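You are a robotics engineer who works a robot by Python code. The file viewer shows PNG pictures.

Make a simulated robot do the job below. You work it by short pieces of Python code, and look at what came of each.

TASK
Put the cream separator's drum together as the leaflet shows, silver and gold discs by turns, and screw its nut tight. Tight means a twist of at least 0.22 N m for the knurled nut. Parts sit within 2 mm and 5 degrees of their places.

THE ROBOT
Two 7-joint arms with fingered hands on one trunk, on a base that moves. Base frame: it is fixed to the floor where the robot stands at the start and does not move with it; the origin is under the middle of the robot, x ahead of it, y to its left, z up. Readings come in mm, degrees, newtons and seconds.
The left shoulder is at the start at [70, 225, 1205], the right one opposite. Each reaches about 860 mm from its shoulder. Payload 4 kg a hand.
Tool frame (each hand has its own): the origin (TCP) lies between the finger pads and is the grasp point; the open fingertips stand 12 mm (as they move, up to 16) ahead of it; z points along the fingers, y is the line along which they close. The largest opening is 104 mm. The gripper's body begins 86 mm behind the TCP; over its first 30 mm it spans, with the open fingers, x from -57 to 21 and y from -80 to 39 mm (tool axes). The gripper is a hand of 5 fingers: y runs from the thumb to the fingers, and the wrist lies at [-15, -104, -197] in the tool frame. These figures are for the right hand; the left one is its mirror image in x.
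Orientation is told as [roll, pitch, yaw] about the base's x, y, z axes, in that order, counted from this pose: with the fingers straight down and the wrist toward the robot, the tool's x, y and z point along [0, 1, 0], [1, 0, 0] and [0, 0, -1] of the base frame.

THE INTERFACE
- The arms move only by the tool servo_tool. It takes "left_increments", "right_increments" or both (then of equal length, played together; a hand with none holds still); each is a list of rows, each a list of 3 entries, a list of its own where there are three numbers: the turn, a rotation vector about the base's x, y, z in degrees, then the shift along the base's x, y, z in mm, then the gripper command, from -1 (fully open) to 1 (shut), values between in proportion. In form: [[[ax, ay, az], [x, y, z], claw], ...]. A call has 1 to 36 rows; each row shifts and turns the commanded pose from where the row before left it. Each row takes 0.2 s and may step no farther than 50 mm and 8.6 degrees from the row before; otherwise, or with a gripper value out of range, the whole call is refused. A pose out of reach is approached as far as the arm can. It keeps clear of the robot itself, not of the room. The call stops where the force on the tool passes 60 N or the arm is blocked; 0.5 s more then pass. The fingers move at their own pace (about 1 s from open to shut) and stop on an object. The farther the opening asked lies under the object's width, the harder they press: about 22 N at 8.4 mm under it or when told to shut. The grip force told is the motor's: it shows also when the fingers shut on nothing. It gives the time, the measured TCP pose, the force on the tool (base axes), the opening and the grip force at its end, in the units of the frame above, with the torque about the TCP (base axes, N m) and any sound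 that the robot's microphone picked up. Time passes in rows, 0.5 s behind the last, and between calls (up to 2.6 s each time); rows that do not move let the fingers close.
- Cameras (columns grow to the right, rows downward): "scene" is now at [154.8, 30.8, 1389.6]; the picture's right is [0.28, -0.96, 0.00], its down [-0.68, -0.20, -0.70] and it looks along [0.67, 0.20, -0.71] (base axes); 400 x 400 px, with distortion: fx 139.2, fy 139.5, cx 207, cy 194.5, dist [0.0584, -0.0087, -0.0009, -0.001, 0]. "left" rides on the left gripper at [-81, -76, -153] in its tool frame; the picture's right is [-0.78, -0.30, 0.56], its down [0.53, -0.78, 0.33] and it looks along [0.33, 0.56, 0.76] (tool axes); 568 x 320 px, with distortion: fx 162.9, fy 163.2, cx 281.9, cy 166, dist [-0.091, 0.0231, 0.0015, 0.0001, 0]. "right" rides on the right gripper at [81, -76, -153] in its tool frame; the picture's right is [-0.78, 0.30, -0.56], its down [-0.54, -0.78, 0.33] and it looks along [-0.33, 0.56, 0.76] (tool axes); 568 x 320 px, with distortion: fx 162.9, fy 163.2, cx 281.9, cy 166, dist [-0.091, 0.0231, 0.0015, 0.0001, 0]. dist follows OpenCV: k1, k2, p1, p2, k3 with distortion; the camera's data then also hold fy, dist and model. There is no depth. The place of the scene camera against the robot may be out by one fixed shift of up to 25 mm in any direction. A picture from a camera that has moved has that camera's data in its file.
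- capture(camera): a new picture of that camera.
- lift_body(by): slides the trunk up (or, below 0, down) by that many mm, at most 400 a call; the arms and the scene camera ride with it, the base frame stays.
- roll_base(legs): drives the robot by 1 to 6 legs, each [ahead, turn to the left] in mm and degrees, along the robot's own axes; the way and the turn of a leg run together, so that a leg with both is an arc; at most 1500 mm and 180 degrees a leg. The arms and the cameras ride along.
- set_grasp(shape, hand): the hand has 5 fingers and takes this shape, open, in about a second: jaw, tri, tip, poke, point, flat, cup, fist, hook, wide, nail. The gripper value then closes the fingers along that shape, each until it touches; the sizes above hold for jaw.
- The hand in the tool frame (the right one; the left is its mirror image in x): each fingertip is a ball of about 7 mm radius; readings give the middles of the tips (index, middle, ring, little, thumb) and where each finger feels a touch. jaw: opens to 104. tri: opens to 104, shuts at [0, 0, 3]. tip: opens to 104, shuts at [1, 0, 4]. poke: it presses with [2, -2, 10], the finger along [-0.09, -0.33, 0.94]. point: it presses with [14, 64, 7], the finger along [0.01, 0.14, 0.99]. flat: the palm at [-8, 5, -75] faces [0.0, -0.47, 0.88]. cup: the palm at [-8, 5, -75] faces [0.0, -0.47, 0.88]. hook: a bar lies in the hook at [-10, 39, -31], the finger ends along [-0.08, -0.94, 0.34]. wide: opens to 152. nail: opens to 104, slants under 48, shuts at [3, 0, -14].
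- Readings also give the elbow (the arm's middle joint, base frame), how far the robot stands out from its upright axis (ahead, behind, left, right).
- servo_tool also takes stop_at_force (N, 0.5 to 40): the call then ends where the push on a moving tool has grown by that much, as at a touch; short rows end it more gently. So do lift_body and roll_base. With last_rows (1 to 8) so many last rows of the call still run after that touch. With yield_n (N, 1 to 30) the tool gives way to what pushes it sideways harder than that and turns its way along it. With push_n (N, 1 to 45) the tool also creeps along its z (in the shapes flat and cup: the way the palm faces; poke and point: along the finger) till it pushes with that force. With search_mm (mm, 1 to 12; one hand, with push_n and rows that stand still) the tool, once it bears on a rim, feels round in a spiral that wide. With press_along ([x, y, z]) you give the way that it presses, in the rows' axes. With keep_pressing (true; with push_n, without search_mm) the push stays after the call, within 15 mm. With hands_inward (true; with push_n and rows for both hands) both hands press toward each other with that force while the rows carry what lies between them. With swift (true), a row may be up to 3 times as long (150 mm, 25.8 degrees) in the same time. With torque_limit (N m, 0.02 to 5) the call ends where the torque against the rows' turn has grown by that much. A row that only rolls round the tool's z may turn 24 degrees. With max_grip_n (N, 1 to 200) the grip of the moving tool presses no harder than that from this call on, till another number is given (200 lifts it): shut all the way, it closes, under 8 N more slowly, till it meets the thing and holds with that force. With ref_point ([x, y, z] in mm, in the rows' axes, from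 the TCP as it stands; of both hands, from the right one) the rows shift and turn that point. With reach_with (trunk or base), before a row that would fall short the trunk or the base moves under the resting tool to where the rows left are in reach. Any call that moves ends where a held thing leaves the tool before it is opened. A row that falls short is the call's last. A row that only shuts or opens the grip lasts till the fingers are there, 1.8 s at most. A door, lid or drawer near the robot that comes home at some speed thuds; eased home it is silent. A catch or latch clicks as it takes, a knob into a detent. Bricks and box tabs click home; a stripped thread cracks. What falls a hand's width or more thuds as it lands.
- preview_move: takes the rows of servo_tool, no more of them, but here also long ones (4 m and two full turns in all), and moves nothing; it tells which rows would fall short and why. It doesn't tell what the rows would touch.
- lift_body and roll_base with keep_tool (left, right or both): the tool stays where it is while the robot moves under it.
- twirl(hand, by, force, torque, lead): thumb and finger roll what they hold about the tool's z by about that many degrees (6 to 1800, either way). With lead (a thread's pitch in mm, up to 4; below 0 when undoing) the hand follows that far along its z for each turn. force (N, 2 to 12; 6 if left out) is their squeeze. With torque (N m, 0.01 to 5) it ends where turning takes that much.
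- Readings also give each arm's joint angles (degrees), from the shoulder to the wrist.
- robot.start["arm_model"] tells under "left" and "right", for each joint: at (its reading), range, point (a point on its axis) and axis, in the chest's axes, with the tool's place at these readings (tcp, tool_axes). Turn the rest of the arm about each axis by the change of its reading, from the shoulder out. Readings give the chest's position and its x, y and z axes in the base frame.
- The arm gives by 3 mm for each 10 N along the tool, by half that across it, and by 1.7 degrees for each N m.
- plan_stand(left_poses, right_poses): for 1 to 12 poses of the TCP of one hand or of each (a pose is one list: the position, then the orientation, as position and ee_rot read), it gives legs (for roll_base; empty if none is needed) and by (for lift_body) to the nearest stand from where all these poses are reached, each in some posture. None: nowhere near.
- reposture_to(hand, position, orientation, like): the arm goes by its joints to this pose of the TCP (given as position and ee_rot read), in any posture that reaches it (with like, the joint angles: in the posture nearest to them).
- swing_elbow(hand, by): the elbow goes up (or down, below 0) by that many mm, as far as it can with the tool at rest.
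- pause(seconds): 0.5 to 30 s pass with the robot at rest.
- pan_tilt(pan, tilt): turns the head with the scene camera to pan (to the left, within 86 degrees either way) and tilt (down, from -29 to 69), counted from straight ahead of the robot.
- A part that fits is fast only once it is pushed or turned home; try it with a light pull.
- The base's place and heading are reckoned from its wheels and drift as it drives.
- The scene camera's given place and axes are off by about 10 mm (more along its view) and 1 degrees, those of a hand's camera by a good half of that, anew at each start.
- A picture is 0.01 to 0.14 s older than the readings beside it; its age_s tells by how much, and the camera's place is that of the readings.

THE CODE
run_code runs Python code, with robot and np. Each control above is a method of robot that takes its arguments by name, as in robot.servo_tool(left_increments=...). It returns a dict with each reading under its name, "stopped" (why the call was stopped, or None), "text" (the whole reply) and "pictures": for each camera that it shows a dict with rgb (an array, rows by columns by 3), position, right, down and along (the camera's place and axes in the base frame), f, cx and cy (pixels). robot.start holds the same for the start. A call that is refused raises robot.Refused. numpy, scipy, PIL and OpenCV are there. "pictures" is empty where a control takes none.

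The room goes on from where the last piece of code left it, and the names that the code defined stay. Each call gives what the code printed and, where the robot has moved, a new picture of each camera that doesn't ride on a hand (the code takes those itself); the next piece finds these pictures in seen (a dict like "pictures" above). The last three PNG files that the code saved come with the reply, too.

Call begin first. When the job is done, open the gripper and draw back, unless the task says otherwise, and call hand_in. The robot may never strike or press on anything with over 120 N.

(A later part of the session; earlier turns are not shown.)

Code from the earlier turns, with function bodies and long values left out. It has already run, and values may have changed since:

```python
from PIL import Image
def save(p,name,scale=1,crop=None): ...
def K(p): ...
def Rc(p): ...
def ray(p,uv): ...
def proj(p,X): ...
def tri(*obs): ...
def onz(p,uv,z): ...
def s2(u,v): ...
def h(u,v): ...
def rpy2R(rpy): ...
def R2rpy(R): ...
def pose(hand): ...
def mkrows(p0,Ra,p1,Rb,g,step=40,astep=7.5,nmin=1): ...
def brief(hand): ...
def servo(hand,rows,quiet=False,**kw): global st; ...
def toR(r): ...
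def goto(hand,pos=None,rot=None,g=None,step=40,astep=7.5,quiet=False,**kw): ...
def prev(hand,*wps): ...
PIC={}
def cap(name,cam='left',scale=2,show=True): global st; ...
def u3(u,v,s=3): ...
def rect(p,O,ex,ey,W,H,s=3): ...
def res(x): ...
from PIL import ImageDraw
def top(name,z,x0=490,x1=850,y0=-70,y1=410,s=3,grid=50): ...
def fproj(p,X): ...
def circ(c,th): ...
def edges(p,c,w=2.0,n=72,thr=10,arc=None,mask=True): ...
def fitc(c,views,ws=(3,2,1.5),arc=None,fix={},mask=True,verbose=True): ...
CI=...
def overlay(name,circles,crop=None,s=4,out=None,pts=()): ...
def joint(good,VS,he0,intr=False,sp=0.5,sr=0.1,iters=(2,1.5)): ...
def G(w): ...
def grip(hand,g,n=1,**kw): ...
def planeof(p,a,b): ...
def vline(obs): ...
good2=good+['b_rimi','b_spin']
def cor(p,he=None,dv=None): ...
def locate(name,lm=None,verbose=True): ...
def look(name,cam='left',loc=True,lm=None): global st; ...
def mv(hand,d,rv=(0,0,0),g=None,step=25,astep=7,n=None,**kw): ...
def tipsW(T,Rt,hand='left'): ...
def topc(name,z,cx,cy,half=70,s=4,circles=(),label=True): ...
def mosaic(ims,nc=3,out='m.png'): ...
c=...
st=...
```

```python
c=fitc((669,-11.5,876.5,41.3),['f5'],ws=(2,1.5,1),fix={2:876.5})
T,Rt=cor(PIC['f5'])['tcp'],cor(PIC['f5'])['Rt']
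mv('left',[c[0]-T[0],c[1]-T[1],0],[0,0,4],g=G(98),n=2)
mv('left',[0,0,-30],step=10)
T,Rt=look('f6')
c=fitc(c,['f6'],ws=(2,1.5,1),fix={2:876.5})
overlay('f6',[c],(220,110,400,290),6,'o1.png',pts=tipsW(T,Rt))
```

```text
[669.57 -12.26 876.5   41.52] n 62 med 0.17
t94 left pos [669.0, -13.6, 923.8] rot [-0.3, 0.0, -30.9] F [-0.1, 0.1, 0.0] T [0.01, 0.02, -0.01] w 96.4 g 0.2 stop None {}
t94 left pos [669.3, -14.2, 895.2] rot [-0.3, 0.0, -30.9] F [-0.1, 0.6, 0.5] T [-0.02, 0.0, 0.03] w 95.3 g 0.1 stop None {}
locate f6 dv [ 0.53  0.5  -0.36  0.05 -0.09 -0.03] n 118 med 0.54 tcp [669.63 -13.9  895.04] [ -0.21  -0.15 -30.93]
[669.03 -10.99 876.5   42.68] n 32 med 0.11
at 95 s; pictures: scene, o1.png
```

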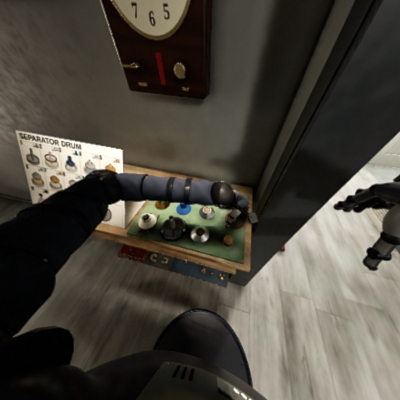

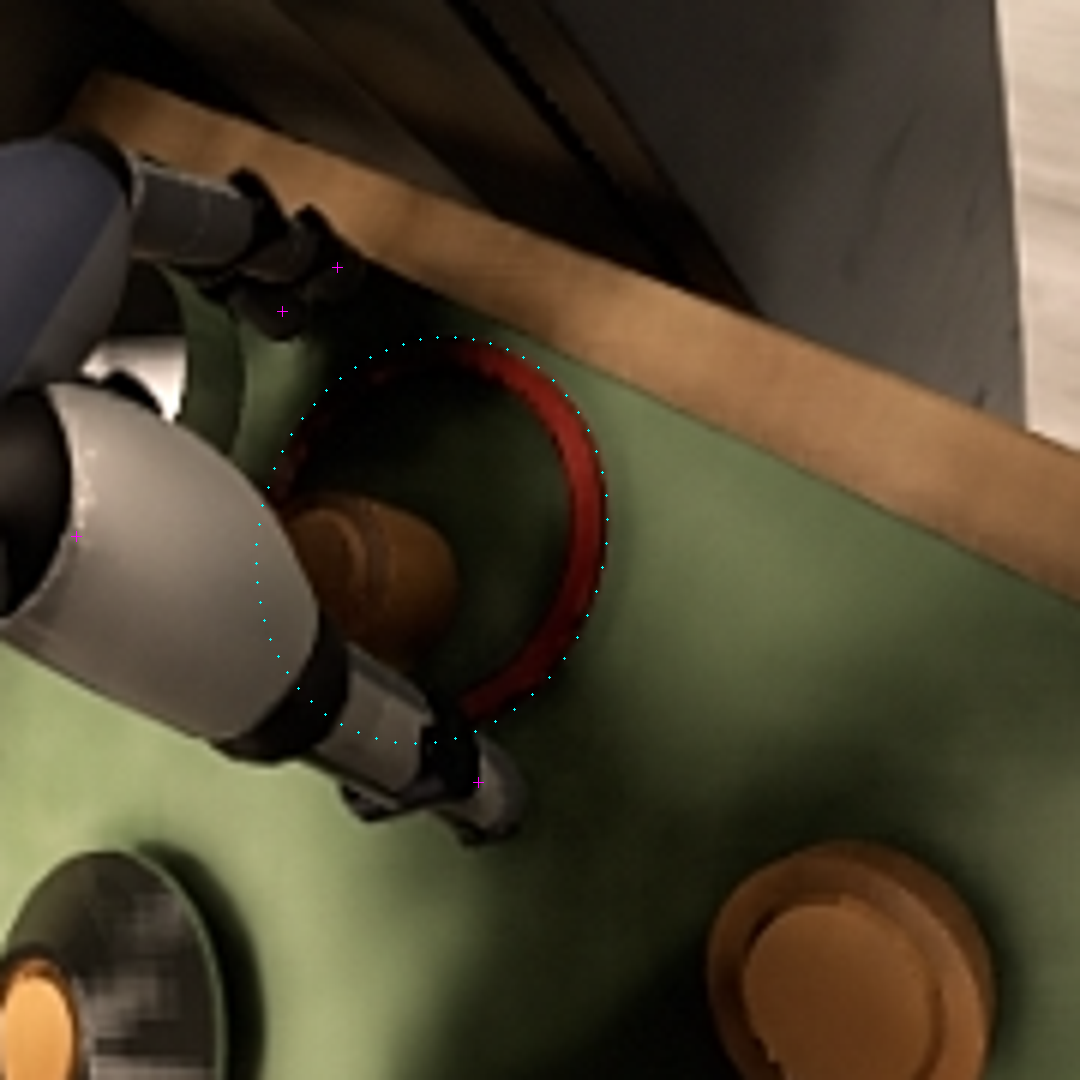

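```python
mv('left',[0,1.5,-5],n=1)
mv('left',[0,0,-12],n=12,stop_at_force=2)
st=robot.pause(seconds=.5);brief('left');print(st['text'][:700])
```

```text
t96 left pos [669.7, -12.1, 889.2] rot [-0.3, -0.1, -30.9] F [-0.1, 0.4, 0.5] T [0.03, 0.04, 0.0] w 95.3 g 0.0 stop None {}
t98 left pos [668.8, -11.9, 884.0] rot [-0.1, -0.2, -30.9] F [-1.0, 0.2, 0.6] T [0.0, -0.05, 0.0] w 95.3 g 0.1 stop stopped in row 10 (left hand): the force on the tool changed by as much as was asked; the commanded pose now lies on the row's line, as far along as the tool got {'left_touch': [None, [12.4, 58.0, 11.5], None, None, None]}
t99 left pos [669.3, -11.7, 883.4] rot [-0.1, -0.2, -30.9] F [-0.98, -0.26, 1.49] T [-0.01, -0.06, 0.04] w 96.2 g 0.0 stop None {'left_touch': [None, [12.1, 58.2, 11.5], None, None, None]}
t: 98.6
left_position: [669.3, -11.7, 883.4]
left_ee_rot: [-0.1, -0.2, -30.9]
left_wrist_force: [-0.5, 0.8, 2.2]
left_mean force: [-0.98, -0.26, 1.49]
left_torque: [-0.01, -0.06, 0.04]
left_gripper_width: 96.2
left_gripper_force: 0.0
left_shape: tri
left_fingertips: [[-8.6, 56.0, 3.7], [9.1, 56.3, 4.1], [24.4, -7.3, -54.3], [35.9, -8.4, -60.9], [-0.4, -55.7, 3.1]]
left_touch: [-, [12.1, 58.2, 11.5], -, -, -]
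left_joint angles: [69.5, 26.5, -88.0, 104.6, 40.9, -63.6, 54.9]
left_elbow: [505.5, 355.4, 1099.2]
right_position: [520.8, -207.6, 1140.4]
right_ee_rot: [-0.1, 0.0, 0.0]
right_wrist_force: [-0.5, -0.5, 0.8]
right_mean force: [-0.27, -0.02, -0.12]
right_torque: [-0.01, -0.06, -0.01]
righ
at 99 s; pictures: scene
```

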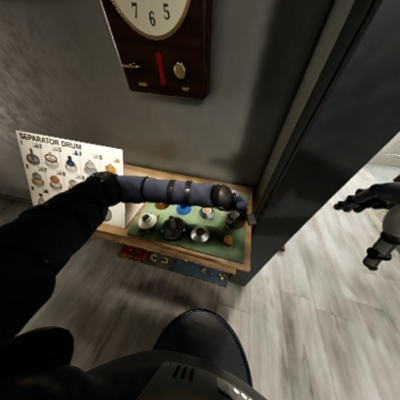

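```python
MAT=872.2
mv('left',[0,0,0.3],n=1,quiet=True)
grip('left',G(66),max_grip_n=6);brief('left');print(st['left_fingertips'])
st=robot.pause(seconds=.5);brief('left')
mv('left',[0,0,12],n=4)
T,Rt=look('f7');brief('left')
overlay('f7',[],(220,110,400,290),6,'o1.png',pts=tipsW(T,Rt))
```

```text
t100 left pos [669.2, -11.6, 883.6] rot [-0.2, -0.1, -30.9] F [-0.17, 0.28, 2.12] T [-0.01, 0.0, 0.03] w 76.1 g 4.8 stop None {'left_touch': [[-9.0, 40.9, 7.0], None, None, None, [-0.5, -40.4, 8.5]]}
[[-9.0, 43.8, 4.0], [8.7, 46.9, 4.0], [24.6, -7.6, -58.9], [35.6, -7.2, -65.4], [-0.2, -44.3, 2.8]]
t101 left pos [669.2, -11.7, 883.8] rot [-0.2, -0.2, -30.9] F [-0.77, 0.62, 2.9] T [-0.05, -0.02, 0.01] w 75.0 g 5.7 stop None {'left_touch': [[-7.7, 39.6, 8.2], [8.2, 40.2, 8.9], None, None, [-0.7, -40.1, 7.1]]}
t102 left pos [669.4, -12.9, 890.4] rot [-0.3, 0.0, -30.9] F [0.1, -0.4, -0.7] T [-0.02, -0.02, 0.01] w 68.4 g 0.0 stop stopped in row 4 (left hand): the held thing left the tool; the commanded pose is now the measured one {}
locate f7 dv [-0.14 -0.35  0.21  0.07 -0.11  0.03] n 118 med 0.51 tcp [669.16 -13.35 890.81] [ -0.18  -0.15 -30.87]
t102 left pos [669.3, -13.0, 890.6] rot [-0.3, -0.1, -30.9] F [-0.17, -0.07, 0.34] T [0.02, -0.01, 0.01] w 69.0 g 0.0 stop None {}
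at 102 s; pictures: scene, o1.png
```

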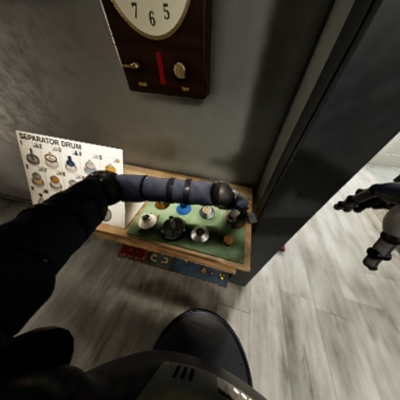

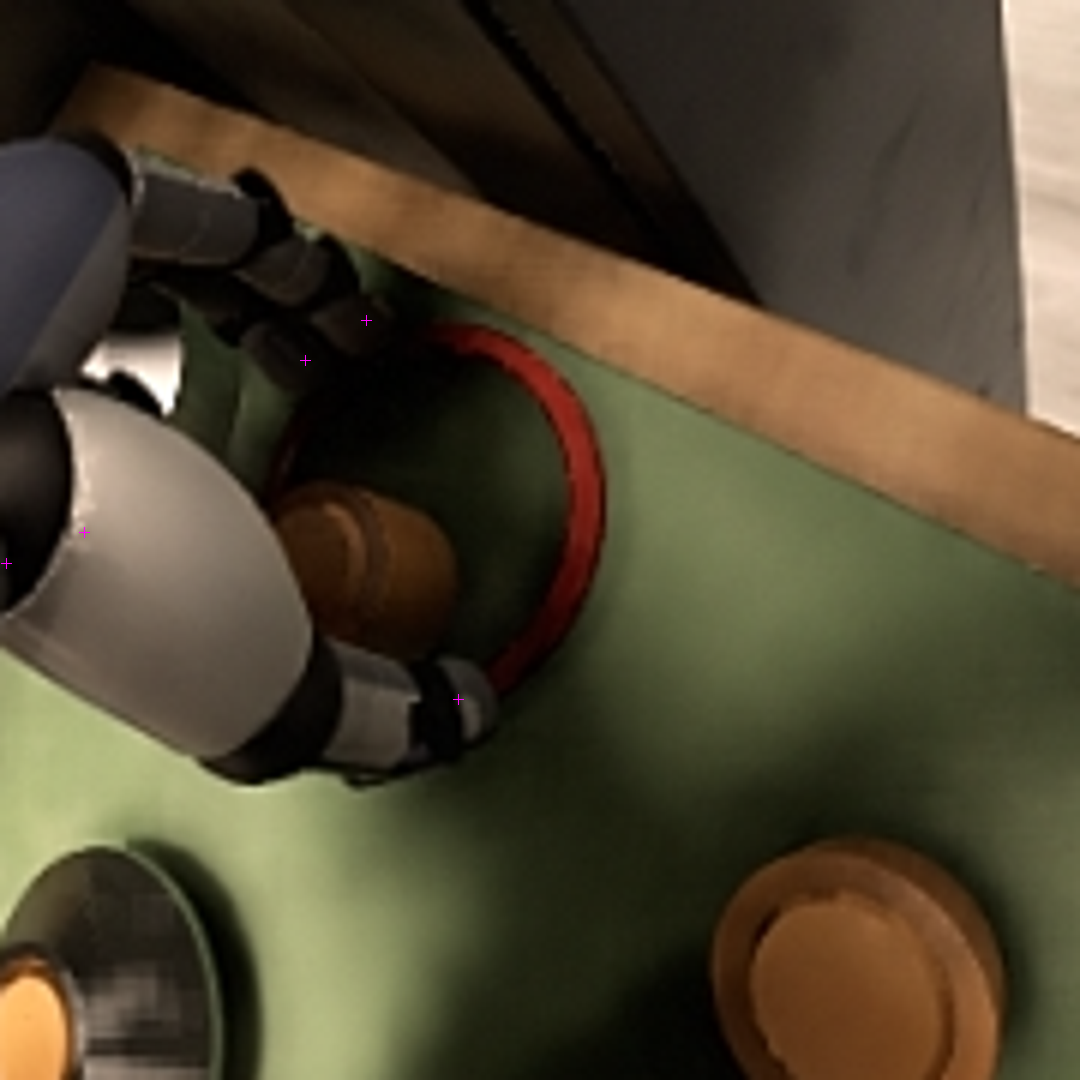

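```python
grip('left',G(94))
c=fitc((669.5,-12,876,41.4),['f7'],ws=(2,1.5,1),fix={2:876,3:41.4})
p0,Ra=pose('left')
mv('left',[c[0]-T[0],c[1]-T[1],-4],rv=Ra[:,0]*0.7,n=2)
def tinfo(hand='left'):
    print('  tips',st[hand+'_fingertips'],'\n  touch',st.get(hand+'_touch'))
servo('left',[[[0,0,0],[0,0,0],G(94)]]*8,push_n=8);tinfo()
```

```text
[669.15 -13.03 876.    41.4 ] n 34 med 0.16
t104 left pos [668.1, -11.0, 887.2] rot [-0.4, 0.7, -30.9] F [-0.2, 0.7, 0.5] T [-0.03, 0.03, -0.02] w 95.1 g 0.1 stop None {}
t106 left pos [669.4, -10.7, 883.9] rot [-0.1, -0.5, -30.8] F [-1.24, 1.13, 6.26] T [-0.13, -0.43, 0.1] w 94.8 g 0.1 stop None {'left_touch': [None, [11.2, 54.9, 11.6], None, None, None]}
  tips [[-9.1, 54.1, 4.1], [9.3, 53.7, 4.0], [24.6, -6.7, -54.6], [35.7, -7.8, -61.3], [-0.1, -53.5, 3.0]] 
  touch [None, [11.2, 54.9, 11.6], None, None, None]
at 106 s; pictures: scene
```

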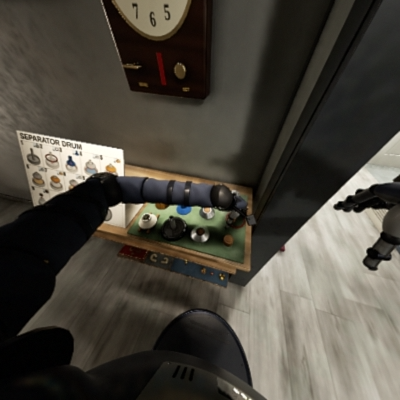

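```python
p0,Ra=pose('left')
for k in range(3):
    servo('left',[[list(-Ra[:,0]*0.4),[0,0,0],G(94)]]*2+[[[0,0,0],[0,0,0],G(94)]]*4,push_n=8);tinfo()
    print('  torque tool',Ra.T@np.array(st['left_torque']))
    if st['left_touch'][4] is not None and abs((Ra.T@np.array(st['left_torque']))[0])<0.15: break
```

```text
t107 left pos [670.3, -12.0, 882.7] rot [-0.1, -1.0, -30.6] F [-1.94, 1.45, 7.14] T [-0.09, -0.16, 0.07] w 95.7 g 0.1 stop None {'left_touch': [None, [11.2, 57.3, 11.4], None, None, [-0.5, -55.3, 9.6]]}
  tips [[-9.1, 54.1, 4.1], [9.2, 55.5, 2.2], [24.6, -6.7, -54.6], [35.7, -7.8, -61.3], [-0.3, -55.0, 2.9]] 
  touch [None, [11.2, 57.3, 11.4], None, None, [-0.5, -55.3, 9.6]]
  torque tool [-0.18  0.01 -0.07]
t109 left pos [670.8, -12.3, 882.4] rot [-0.1, -1.4, -30.7] F [-0.69, 0.43, 8.13] T [0.02, -0.06, 0.01] w 94.0 g 0.1 stop None {'left_touch': [None, [10.8, 57.3, 11.3], None, None, [0.3, -57.4, 9.3]]}
  tips [[-9.1, 54.1, 4.1], [8.8, 55.1, 4.1], [24.6, -6.7, -54.6], [35.7, -7.8, -61.3], [-0.8, -56.2, 2.6]] 
  touch [None, [10.8, 57.3, 11.3], None, None, [0.3, -57.4, 9.3]]
  torque tool [-0.04  0.05 -0.01]
at 109 s; pictures: scene
```

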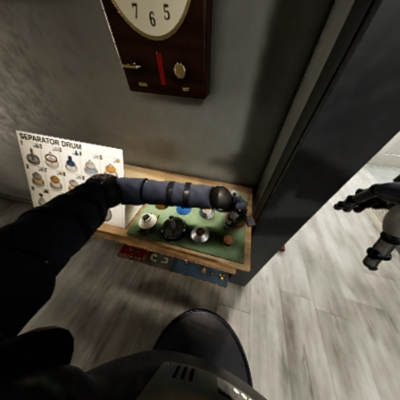

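```python
servo('left',[[[0,0,0],[0,0,0],G(66)]]*10,push_n=8,max_grip_n=4);tinfo()
st=robot.pause(seconds=.5);brief('left');tinfo()
```

```text
t111 left pos [669.6, -10.7, 883.3] rot [-0.1, -0.9, -30.9] F [-0.54, 0.38, 8.2] T [0.11, 0.17, -0.02] w 73.9 g 4.5 stop None {'left_touch': [[-8.3, 38.8, 7.7], [12.3, 42.5, 10.6], None, None, [-2.4, -53.8, 8.9]]}
  tips [[-9.4, 41.4, 3.9], [6.9, 43.2, 2.8], [25.0, -5.8, -60.9], [37.3, -7.2, -66.7], [0.2, -50.0, 2.0]] 
  touch [[-8.3, 38.8, 7.7], [12.3, 42.5, 10.6], None, None, [-2.4, -53.8, 8.9]]
t112 left pos [669.7, -10.7, 883.3] rot [-0.1, -0.9, -30.9] F [-1.24, 1.47, 9.01] T [0.13, 0.15, 0.01] w 73.9 g 4.0 stop None {'left_touch': [[-8.5, 39.0, 7.3], [11.4, 42.7, 11.0], None, None, [-3.0, -52.5, 9.6]]}
  tips [[-9.4, 41.4, 3.9], [6.9, 43.2, 2.8], [25.4, -5.7, -61.5], [36.7, -6.5, -68.7], [0.2, -50.0, 2.0]] 
  touch [[-8.5, 39.0, 7.3], [11.4, 42.7, 11.0], None, None, [-3.0, -52.5, 9.6]]
at 112 s; pictures: scene
```

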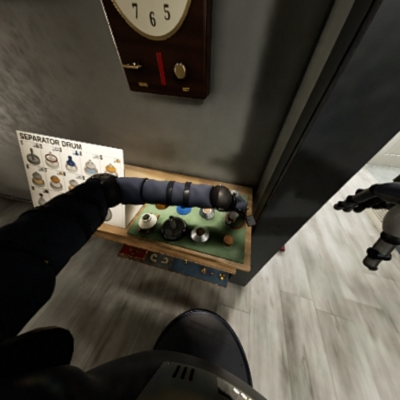

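```python
servo('left',[[[0,0,0],[0,0,0],G(66)]]*8,push_n=3,max_grip_n=4);tinfo()
for i in range(4):
    mv('left',[0,0,1],n=2);tinfo()
    if st['stopped']: break
```

```text
t114 left pos [669.2, -11.7, 883.0] rot [-0.3, -1.0, -30.7] F [-0.9, 0.62, 4.0] T [0.07, 0.07, -0.02] w 72.5 g 4.0 stop None {'left_touch': [[-8.5, 38.3, 7.3], [7.3, 38.7, 7.6], None, None, [-1.4, -46.8, 7.2]]}
  tips [[-9.4, 41.4, 3.9], [8.0, 42.6, 4.0], [25.4, -5.7, -61.5], [36.7, -6.5, -68.7], [0.2, -47.8, 2.7]] 
  touch [[-8.5, 38.3, 7.3], [7.3, 38.7, 7.6], None, None, [-1.4, -46.8, 7.2]]
t114 left pos [669.2, -11.7, 883.1] rot [-0.3, -0.9, -30.7] F [0.2, 0.8, 3.3] T [0.0, 0.05, -0.05] w 72.5 g 4.1 stop None {'left_touch': [[-8.8, 38.1, 6.8], [6.3, 38.3, 8.2], None, None, [0.7, -43.6, 6.6]]}
  tips [[-9.4, 41.4, 3.9], [8.0, 42.6, 4.0], [25.4, -5.7, -61.5], [36.7, -6.5, -68.7], [0.2, -47.8, 2.7]] 
  touch [[-8.8, 38.1, 6.8], [6.3, 38.3, 8.2], None, None, [0.7, -43.6, 6.6]]
t115 left pos [668.2, -10.4, 884.3] rot [-0.3, -1.0, -30.7] F [0.2, 0.8, 1.9] T [0.01, 0.03, 0.02] w 72.3 g 3.7 stop None {'left_touch': [[-8.6, 38.3, 8.3], [6.8, 38.2, 7.6], None, None, [-0.1, -43.8, 6.8]]}
  tips [[-9.4, 41.4, 3.9], [8.0, 42.6, 4.0], [25.4, -5.7, -61.5], [36.7, -6.5, -68.7], [0.0, -46.8, 3.8]] 
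  touch [[-8.6, 38.3, 8.3], [6.8, 38.2, 7.6], None, None, [-0.1, -43.8, 6.8]]
t115 left pos [668.1, -10.3, 884.6] rot [-0.3, -1.0, -30.7] F [-0.3, -0.1, 0.8] T [0.0, 0.01, 0.0] w 71.8 g 4.2 stop None {'left_touch': [[-9.1, 38.5, 7.6], [7.1, 38.6, 7.7], None, None, [-0.3, -42.6, 7.1]]}
  tips [[-8.2, 41.0, 3.3], [8.0, 42.6, 4.0], [25.4, -5.7, -61.5], [36.7, -6.5, -68.7], [0.0, -46.8, 3.8]] 
  touch [[-9.1, 38.5, 7.6], [7.1, 38.6, 7.7], None, None, [-0.3, -42.6, 7.1]]
t116 left pos [669.1, -9.2, 886.5] rot [-0.3, -1.0, -30.7] F [-1.1, 0.6, 2.0] T [0.08, 0.08, 0.03] w 63.1 g 2.0 stop None {'left_touch': [None, [3.8, 40.3, 10.9], None, None, [0.1, -41.3, 8.6]]}
  tips [[-9.5, 36.9, 4.5], [8.0, 39.4, 4.0], [25.4, -5.7, -61.5], [36.7, -6.5, -68.7], [-0.3, -40.6, 2.0]] 
  touch [None, [3.8, 40.3, 10.9], None, None, [0.1, -41.3, 8.6]]
at 116 s; pictures: scene
```

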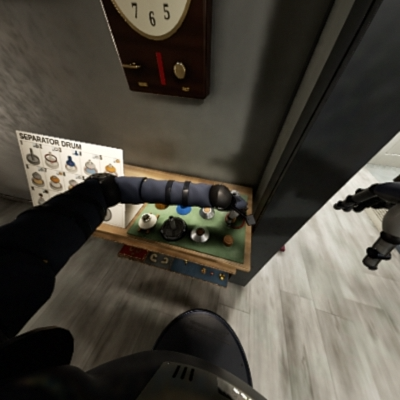

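```python
mv('left',[0,0,3],g=G(90),n=3,quiet=True,max_grip_n=200)
mv('left',[0,0,45],step=15)
look('g0');fitc((669,-13,876,41.4),['g0'],ws=(3,2,1),fix={2:876,3:41.4})
goto('left',[650,100,1030],[0,0,-20],quiet=True)
goto('left',[620,280,1060],[0,0,0])
print(st['left_joint angles'],st['left_elbow'])
C=np.array(cor(cap('g1',show=False))['position']);print(C)
dr=np.array([0.35,-0.5,-0.79]);dr/=np.linalg.norm(dr)
zt=np.array([0.6,0.8,-0.24]);zt-=dr*(zt@dr);zt/=np.linalg.norm(zt);xt=-dr;Rr=np.array([xt,np.cross(zt,xt),zt]).T
Pr=C+dr*95;print(Pr,R2rpy(Rr),'wrist',Pr+Rr@[-15,-104,-197],'cam',Pr+Rr@[81,-76,-153])
prev('right',([540,-100,1120],[0,-10,20]),(Pr-zt*60,Rr),(Pr,Rr))
```

```text
t118 left pos [669.1, -11.4, 933.0] rot [-0.2, -1.0, -30.7] F [0.0, 0.2, 0.3] T [0.04, 0.03, 0.0] w 93.4 g 0.1 stop None {}
locate g0 dv [-0.04 -0.94 -0.93  0.14 -0.12  0.08] n 235 med 0.49 tcp [669.06 -12.54 932.37] [ -0.12  -1.03 -30.62]
[666.85 -11.54 876.    41.4 ] n 36 med 0.17
t122 left pos [618.9, 279.5, 1060.6] rot [-0.1, 0.0, 0.2] F [0.0, 0.1, 0.5] T [0.0, -0.03, 0.03] w 93.3 g 0.0 stop None {}
[80.7, 73.8, -68.7, 130.1, 65.4, -80.0, 56.3] [328.5, 535.6, 1197.8]
[ 539.09  198.54 1218.4 ]
[ 572.39  150.96 1143.22] [ 73.55 -34.4  -27.41] wrist [ 386.51   29.74 1118.63] cam [ 399.04  101.41 1200.13]
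right hand would fall short: row 1, 2, 3, 4, 5, 6, 7 (row 1: joint 4 at its end (1 is at the shoulder); short by 46.0 mm and 10.0 degrees; another posture of the arm reaches the last pose; with reach_with the robot looks for a place from which the rows are in reach)
right fingertips at the last pose, as now bent (base frame): [[615.0, 135.0, 1180.0], [622.0, 127.0, 1167.0], [626.0, 115.0, 1155.0], [618.0, 94.0, 1146.0], [531.0, 176.0, 1109.0]]
at 122 s; pictures: scene
```

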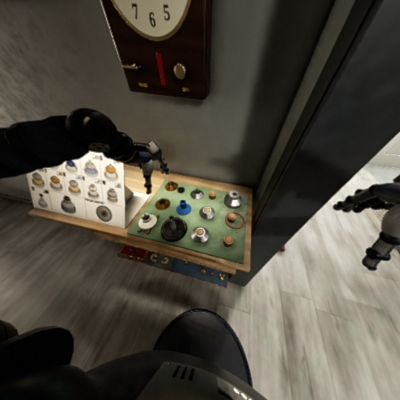

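```python
Pr2=Pr+[90,0,0]
prev('left',([709,280,1060],[0,0,0]))
prev('right',([560,-100,1140],[0,0,0]),([600,20,1140],[10,0,0]),(Pr2-zt*50,Rr),(Pr2,Rr))
print(Pr2-zt*50)
```

```text
every row is in reach
left fingertips at the last pose, as now bent (base frame): [[762.0, 271.0, 1056.0], [762.0, 288.0, 1056.0], [703.0, 305.0, 1116.0], [702.0, 316.0, 1122.0], [657.0, 280.0, 1057.0]]
right hand would fall short: row 8, 9 (row 8: the arm would meet the robot's body; short by 22.0 mm and 15.0 degrees; another posture of the arm reaches the last pose; with reach_with the robot looks for a place from which the rows are in reach)
right fingertips at the last pose, as now bent (base frame): [[705.0, 135.0, 1180.0], [712.0, 127.0, 1167.0], [716.0, 115.0, 1154.0], [709.0, 94.0, 1146.0], [621.0, 175.0, 1109.0]]
[ 633.21  112.07 1154.9 ]
at 122 s; pictures: scene
```

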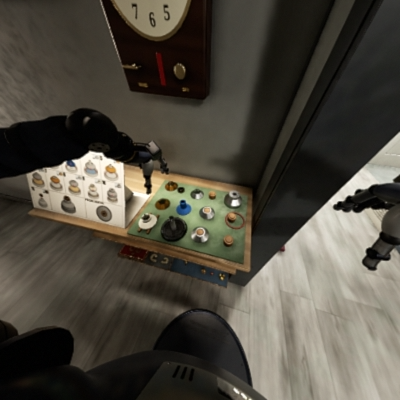

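```python
Pr=np.array([636,160,1152.]);rr=[36,-15,30];Rr=rpy2R(rr)
print('wrist',Pr+Rr@[-15,-104,-197],'cam',Pr+Rr@[81,-76,-153],Rr[:,0])
prev('left',([690,275,1060],[0,0,-30]))
prev('right',([560,-100,1140],[0,0,0]),([600,20,1150],[15,-5,10]),(Pr+[0,-60,0],rr),(Pr,rr))
```

```text
wrist [ 579.22  -20.5  1270.51] cam [ 546.21   79.98 1297.88] [-0.54  0.62  0.57]
every row is in reach
left fingertips at the last pose, as now bent (base frame): [[732.0, 241.0, 1056.0], [740.0, 256.0, 1056.0], [698.0, 300.0, 1116.0], [702.0, 310.0, 1122.0], [645.0, 301.0, 1057.0]]
every row is in reach
right fingertips at the last pose, as now bent (base frame): [[681.0, 194.0, 1168.0], [691.0, 185.0, 1158.0], [701.0, 172.0, 1151.0], [709.0, 150.0, 1157.0], [587.0, 133.0, 1135.0]]
at 122 s; pictures: scene
```

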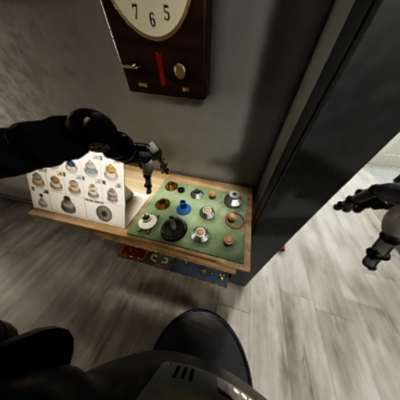

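```python
goto('left',[690,275,1060],[0,0,-30],quiet=True)
st=robot.set_grasp(shape='nail',hand='right')
goto('right',[560,-100,1140],[0,0,0],g=G(44),quiet=True)
goto('right',[600,20,1150],[15,-5,10],quiet=True)
goto('right',Pr+[0,-60,0],rr,quiet=True)
goto('right',Pr,rr,step=15,stop_at_force=5);print(st['right_elbow'])
def side(name,s=7):
    p=cor(PIC[name]);T,R=pose('right')
    im=Image.fromarray(rect(p,T-R[:,1]*70-R[:,2]*80,R[:,1],R[:,2],140,100,s));im=im.point(lambda v:int(255*(v/255)**.55));d=ImageDraw.Draw(im)
    for y in range(-70,71,10):
        for z in range(-80,21,10): u,v=(y+70)*s,(z+80)*s;d.ellipse([u-1,v-1,u+1,v+1],fill='cyan' if y and z else 'red')
    for x,y,z in st['right_fingertips']:
        if abs(x)<10: u,v=(y+70)*s,(z+80)*s;d.ellipse([u-7*s,v-7*s,u+7*s,v+7*s],outline='yellow')
    d.text((3,3),name,fill='red');return im
look('n44',loc=False);side('n44').save('o1.png');save(PIC['n44'],'o2.png',3);print(st['right_fingertips'])
```

```text
t132 right pos [636.1, 160.7, 1151.9] rot [36.0, -14.8, 30.2] F [0.4, 0.2, 0.8] T [-0.01, 0.03, 0.01] w 43.7 g 0.1 stop None {}
[535.3, -317.3, 1180.1]
[[0.9, 28.7, -13.8], [-8.4, -3.3, -47.8], [-25.1, -6.8, -55.0], [-36.6, -8.4, -62.0], [1.4, -29.7, -15.1]]
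at 132 s; pictures: scene, o1.png, o2.png
```

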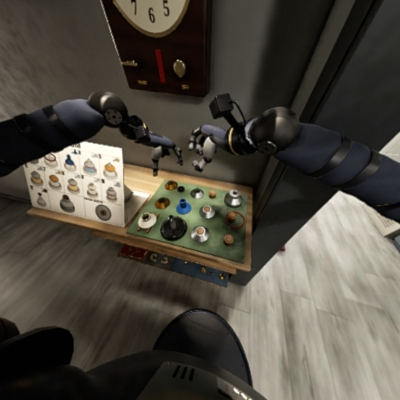

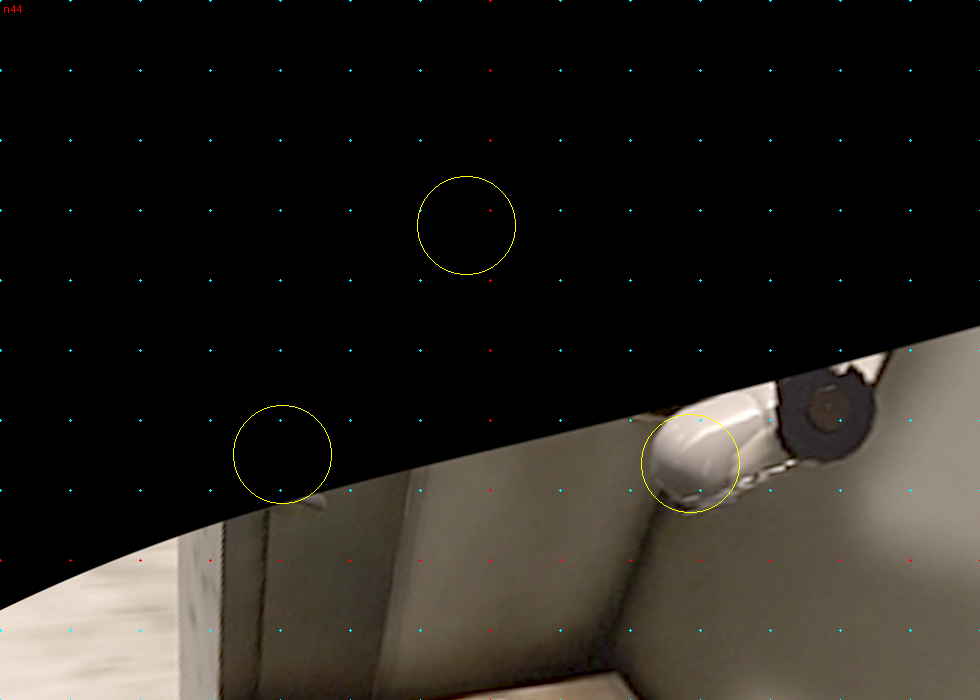

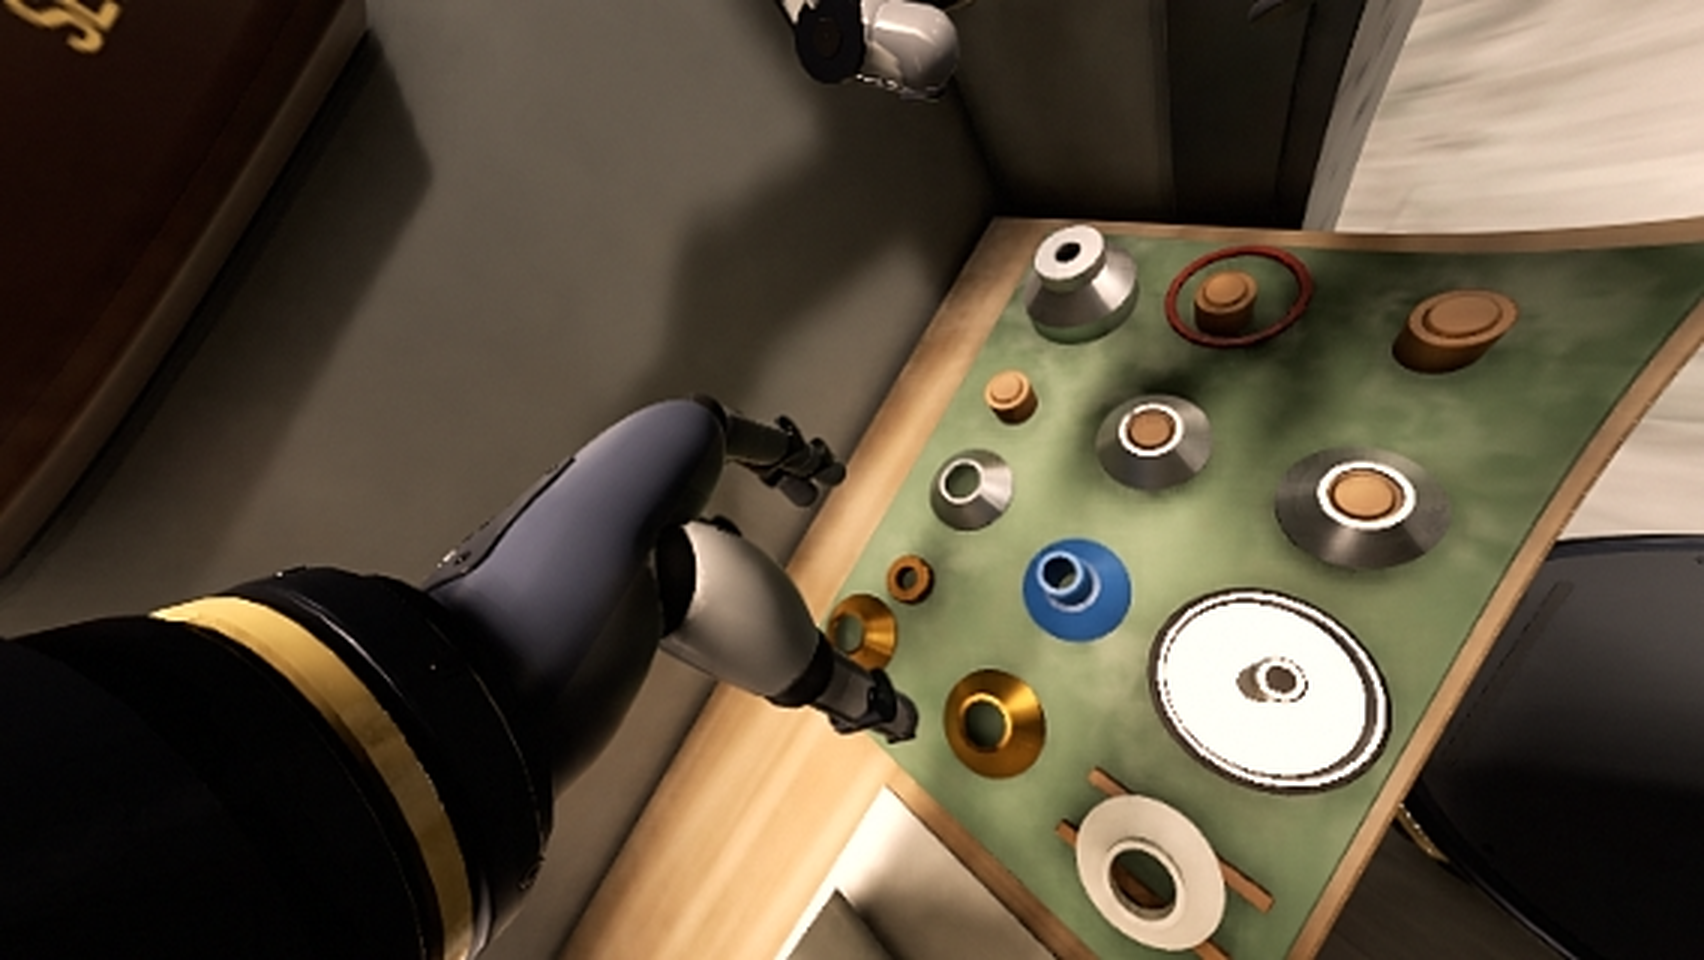

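```python
goto('right',Pr+[-5,12,-62],rr,step=15,stop_at_force=5)
ims=[]
for w in (44,10,56,62,68,76):
    grip('right',G(w),n=1);st=robot.pause(seconds=1);look('n%d'%w,loc=False);ims.append(side('n%d'%w,5));print(w,st['right_gripper_width'],st['right_fingertips'][0],st['right_fingertips'][4])
mosaic(ims,2)
```

```text
t135 right pos [629.3, 172.5, 1090.4] rot [36.1, -14.7, 30.1] F [-0.4, 0.2, -1.1] T [0.02, 0.0, 0.01] w 43.7 g 0.1 stop None {}
44 43.7 [0.9, 28.7, -13.8] [1.4, -29.7, -15.1]
10 10.5 [3.0, 11.8, -13.7] [2.4, -12.8, -15.3]
56 55.3 [0.2, 35.0, -8.9] [-0.4, -36.6, -9.4]
62 61.8 [0.6, 38.1, -4.4] [-0.2, -38.9, -4.5]
68 69.0 [0.3, 41.1, 0.6] [-1.4, -42.5, 1.2]
76 76.2 [0.4, 44.6, 3.9] [-0.1, -45.6, 3.3]
at 149 s; pictures: scene, m.png
```

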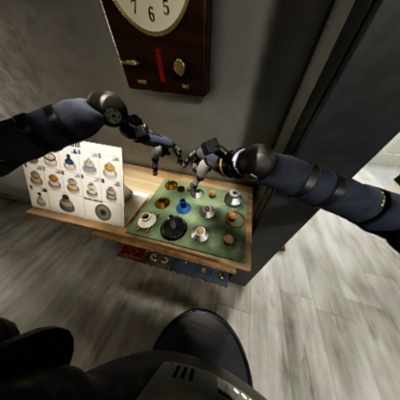

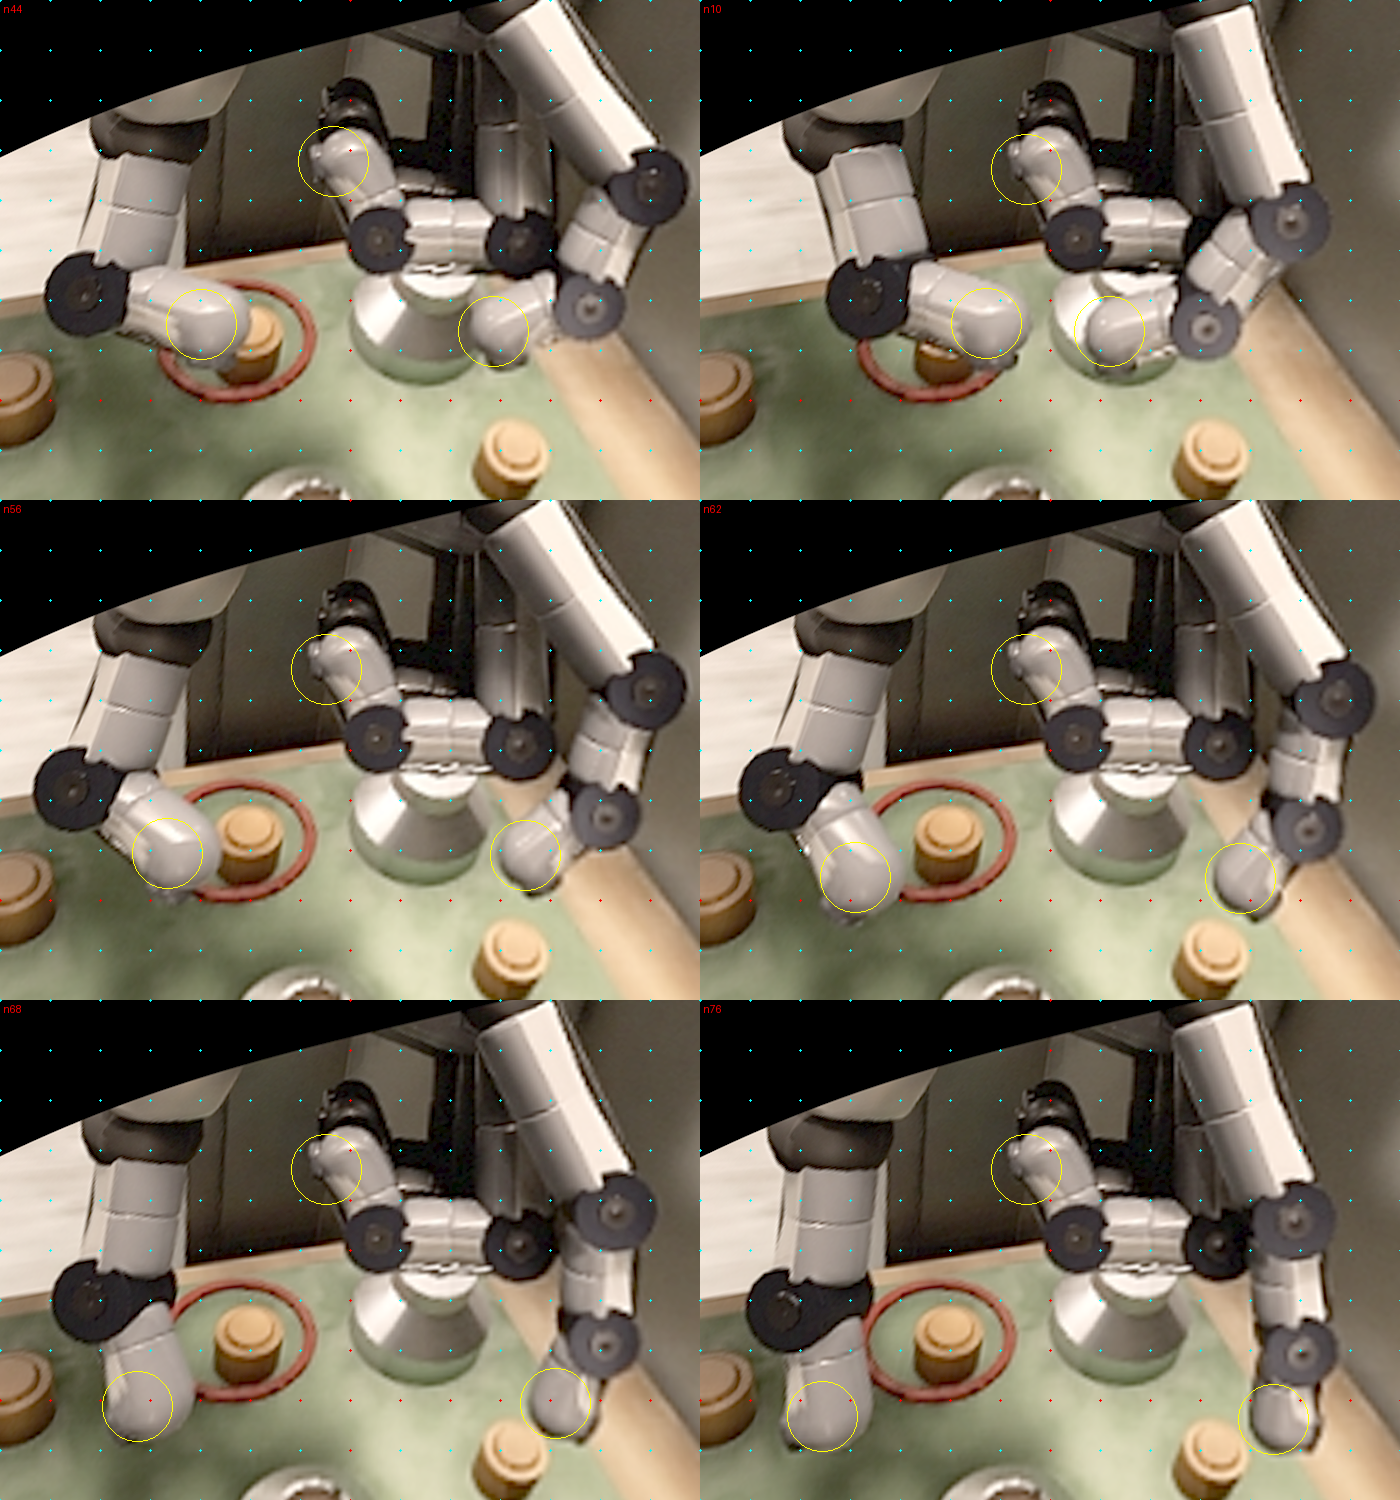

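```python
goto('right',np.array(pose('right')[0])+[-22,-25,0],rr,step=15,stop_at_force=5)
st=robot.set_grasp(shape='wide',hand='right');ims=[]
for w in (90,76,62):
    g=1-2*w/152
    grip('right',g,n=1);st=robot.pause(seconds=1);look('w%d'%w,loc=False);ims.append(side('w%d'%w,5));print(w,st['right_gripper_width'],st['right_fingertips'])
st=robot.set_grasp(shape='tip',hand='right')
for w in (16,3):
    grip('right',G(w),n=1);st=robot.pause(seconds=1);look('t%d'%w,loc=False);ims.append(side('t%d'%w,5));print(w,st['right_gripper_width'],st['right_fingertips'])
st=robot.set_grasp(shape='tri',hand='right')
for w in (68,):
    grip('right',G(w),n=1);st=robot.pause(seconds=1);look('r%d'%w,loc=False);ims.append(side('r%d'%w,5));print(w,st['right_gripper_width'],st['right_fingertips'])
mosaic(ims,2)
```

```text
t151 right pos [607.4, 147.3, 1090.8] rot [36.0, -15.4, 29.9] F [-0.5, 0.5, 0.0] T [0.02, -0.03, 0.04] w 76.2 g 0.1 stop None {}
90 93.2 [[4.3, 48.2, 5.9], [-10.9, 52.4, 4.1], [-27.8, 52.9, 0.4], [-42.6, 49.9, -16.6], [1.1, -53.2, 2.9]]
76 77.5 [[5.3, 45.3, 3.8], [-11.1, 44.6, 4.6], [-26.7, 45.2, -0.6], [-43.3, 46.1, -14.2], [0.0, -46.1, 2.6]]
62 62.7 [[6.4, 37.6, 3.7], [-10.8, 39.0, 4.9], [-26.5, 38.8, 0.4], [-43.5, 41.6, -11.2], [0.5, -39.6, 3.0]]
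16 13.9 [[1.0, 15.6, 4.0], [-8.2, -4.3, -46.7], [-24.6, -7.0, -54.1], [-36.5, -7.8, -60.8], [-0.2, -16.1, 3.3]]
3 1.2 [[1.0, 8.2, 3.6], [-8.2, -4.3, -46.7], [-25.1, -6.9, -54.4], [-36.2, -8.1, -61.3], [-0.4, -10.1, 3.3]]
68 68.8 [[8.0, 41.3, 3.8], [-9.1, 41.0, 4.3], [-25.1, -6.9, -54.4], [-36.2, -8.1, -61.3], [0.0, -42.6, 3.2]]
at 170 s; pictures: scene, m.png
```

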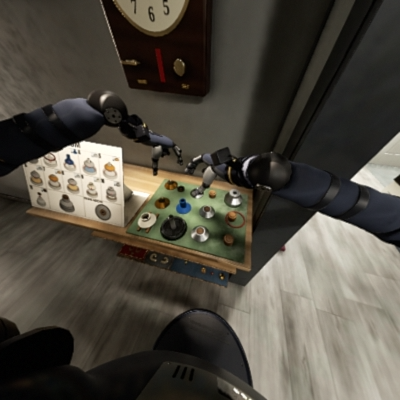

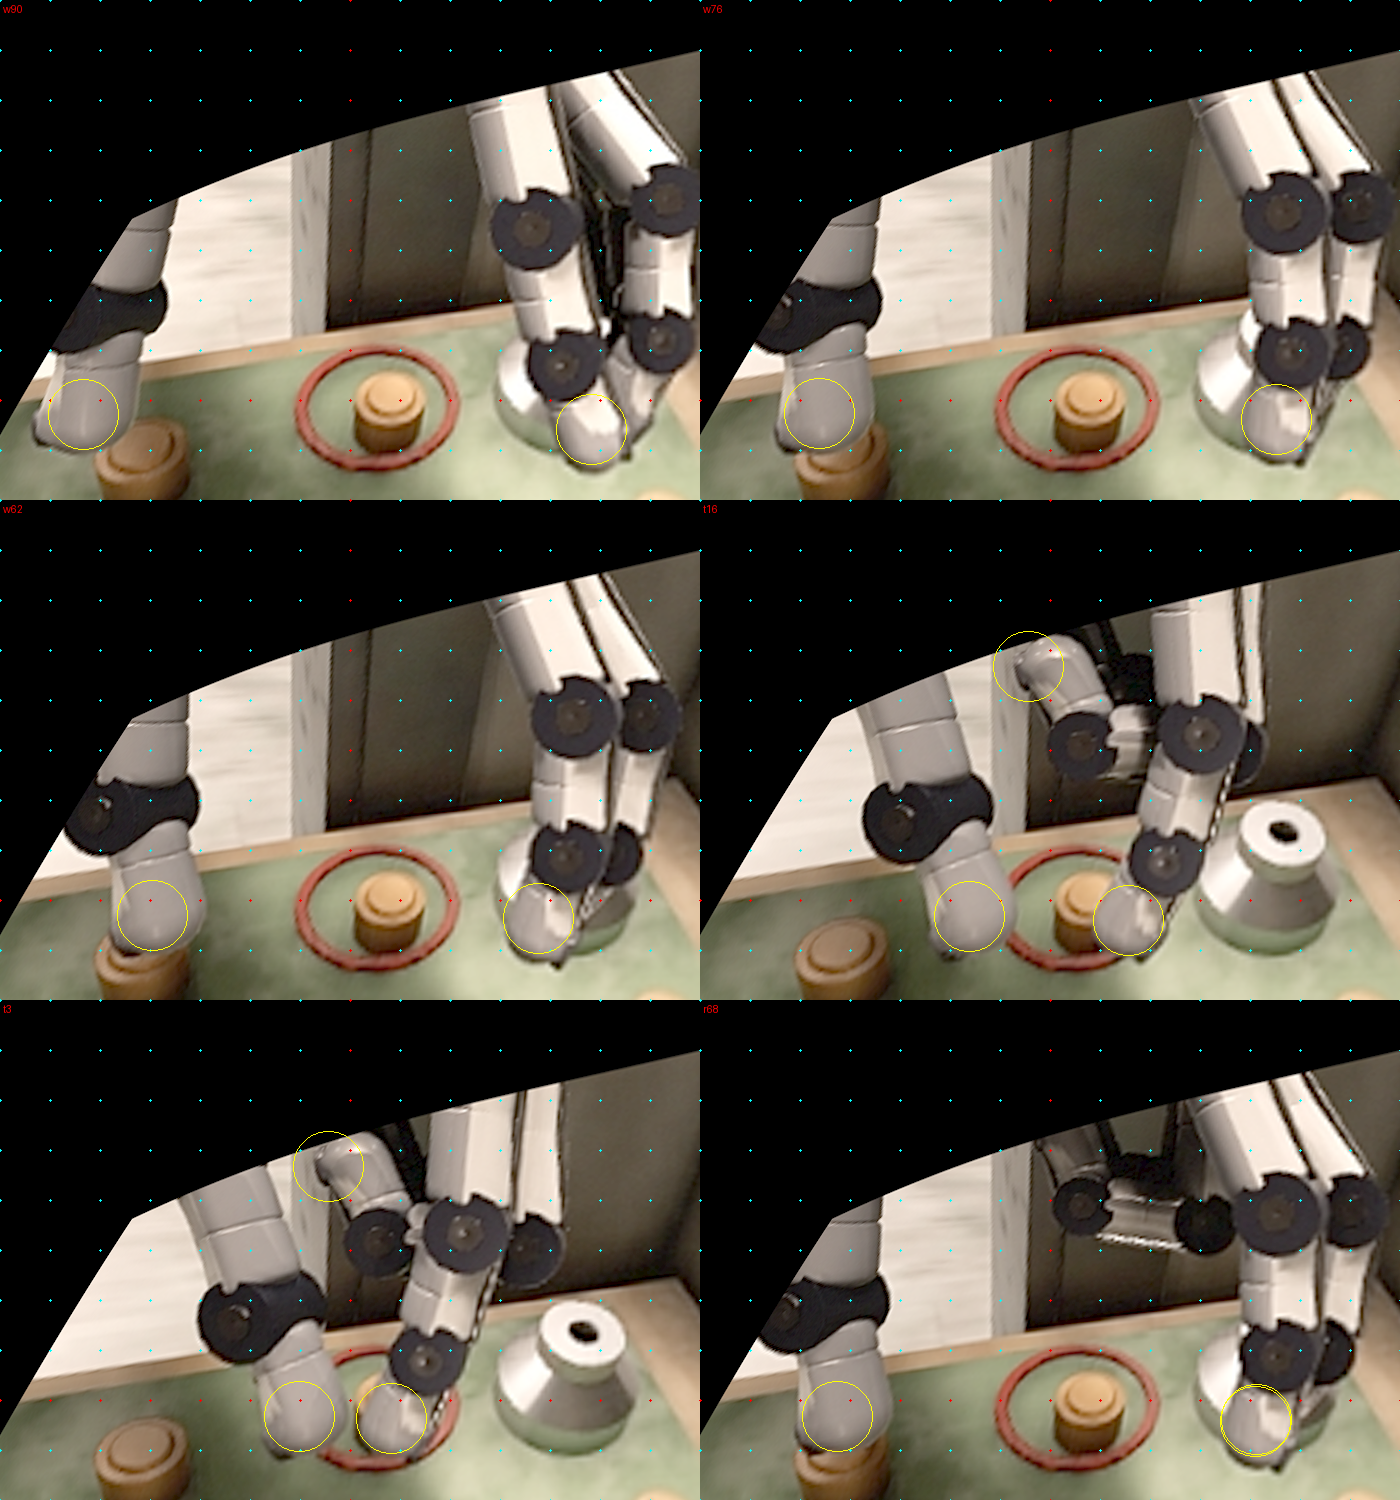

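```python
goto('right',[610,90,1150],rr,quiet=True)
goto('right',[600,20,1150],[15,-5,10],quiet=True)
goto('right',[560,-100,1140],[0,0,0],quiet=True)
goto('right',[530,-250,1120],[0,0,0]);print(st['right_elbow'],st['right_joint angles'])
goto('left',[660,100,1010],[0,-1,-30],quiet=True)
goto('left',[667,-11.5,940],[0,-1,-30],g=G(97),quiet=True)
T,Rt=look('h0');c=fitc((667,-11.5,875,41.4),['h0'],ws=(3,2,1),fix={2:875,3:41.4})
overlay('h0',[c],(220,110,400,290),5,'o1.png',pts=tipsW(T,Rt))
```

```text
t176 right pos [527.7, -250.9, 1119.0] rot [0.0, 0.1, 0.2] F [0.8, -0.7, 0.0] T [-0.01, 0.03, 0.01] w 68.7 g 0.1 stop None {}
[310.4, -543.7, 1227.1] [101.2, 76.7, -70.6, 143.8, -97.9, 91.2, -114.0]
locate h0 dv [ 0.11 -1.44  0.81  0.19 -0.11  0.09] n 249 med 0.48 tcp [666.01  -9.74 939.51] [  0.22  -1.   -30.41]
[667.22 -11.79 875.    41.4 ] n 33 med 0.07
at 179 s; pictures: scene, o1.png
```

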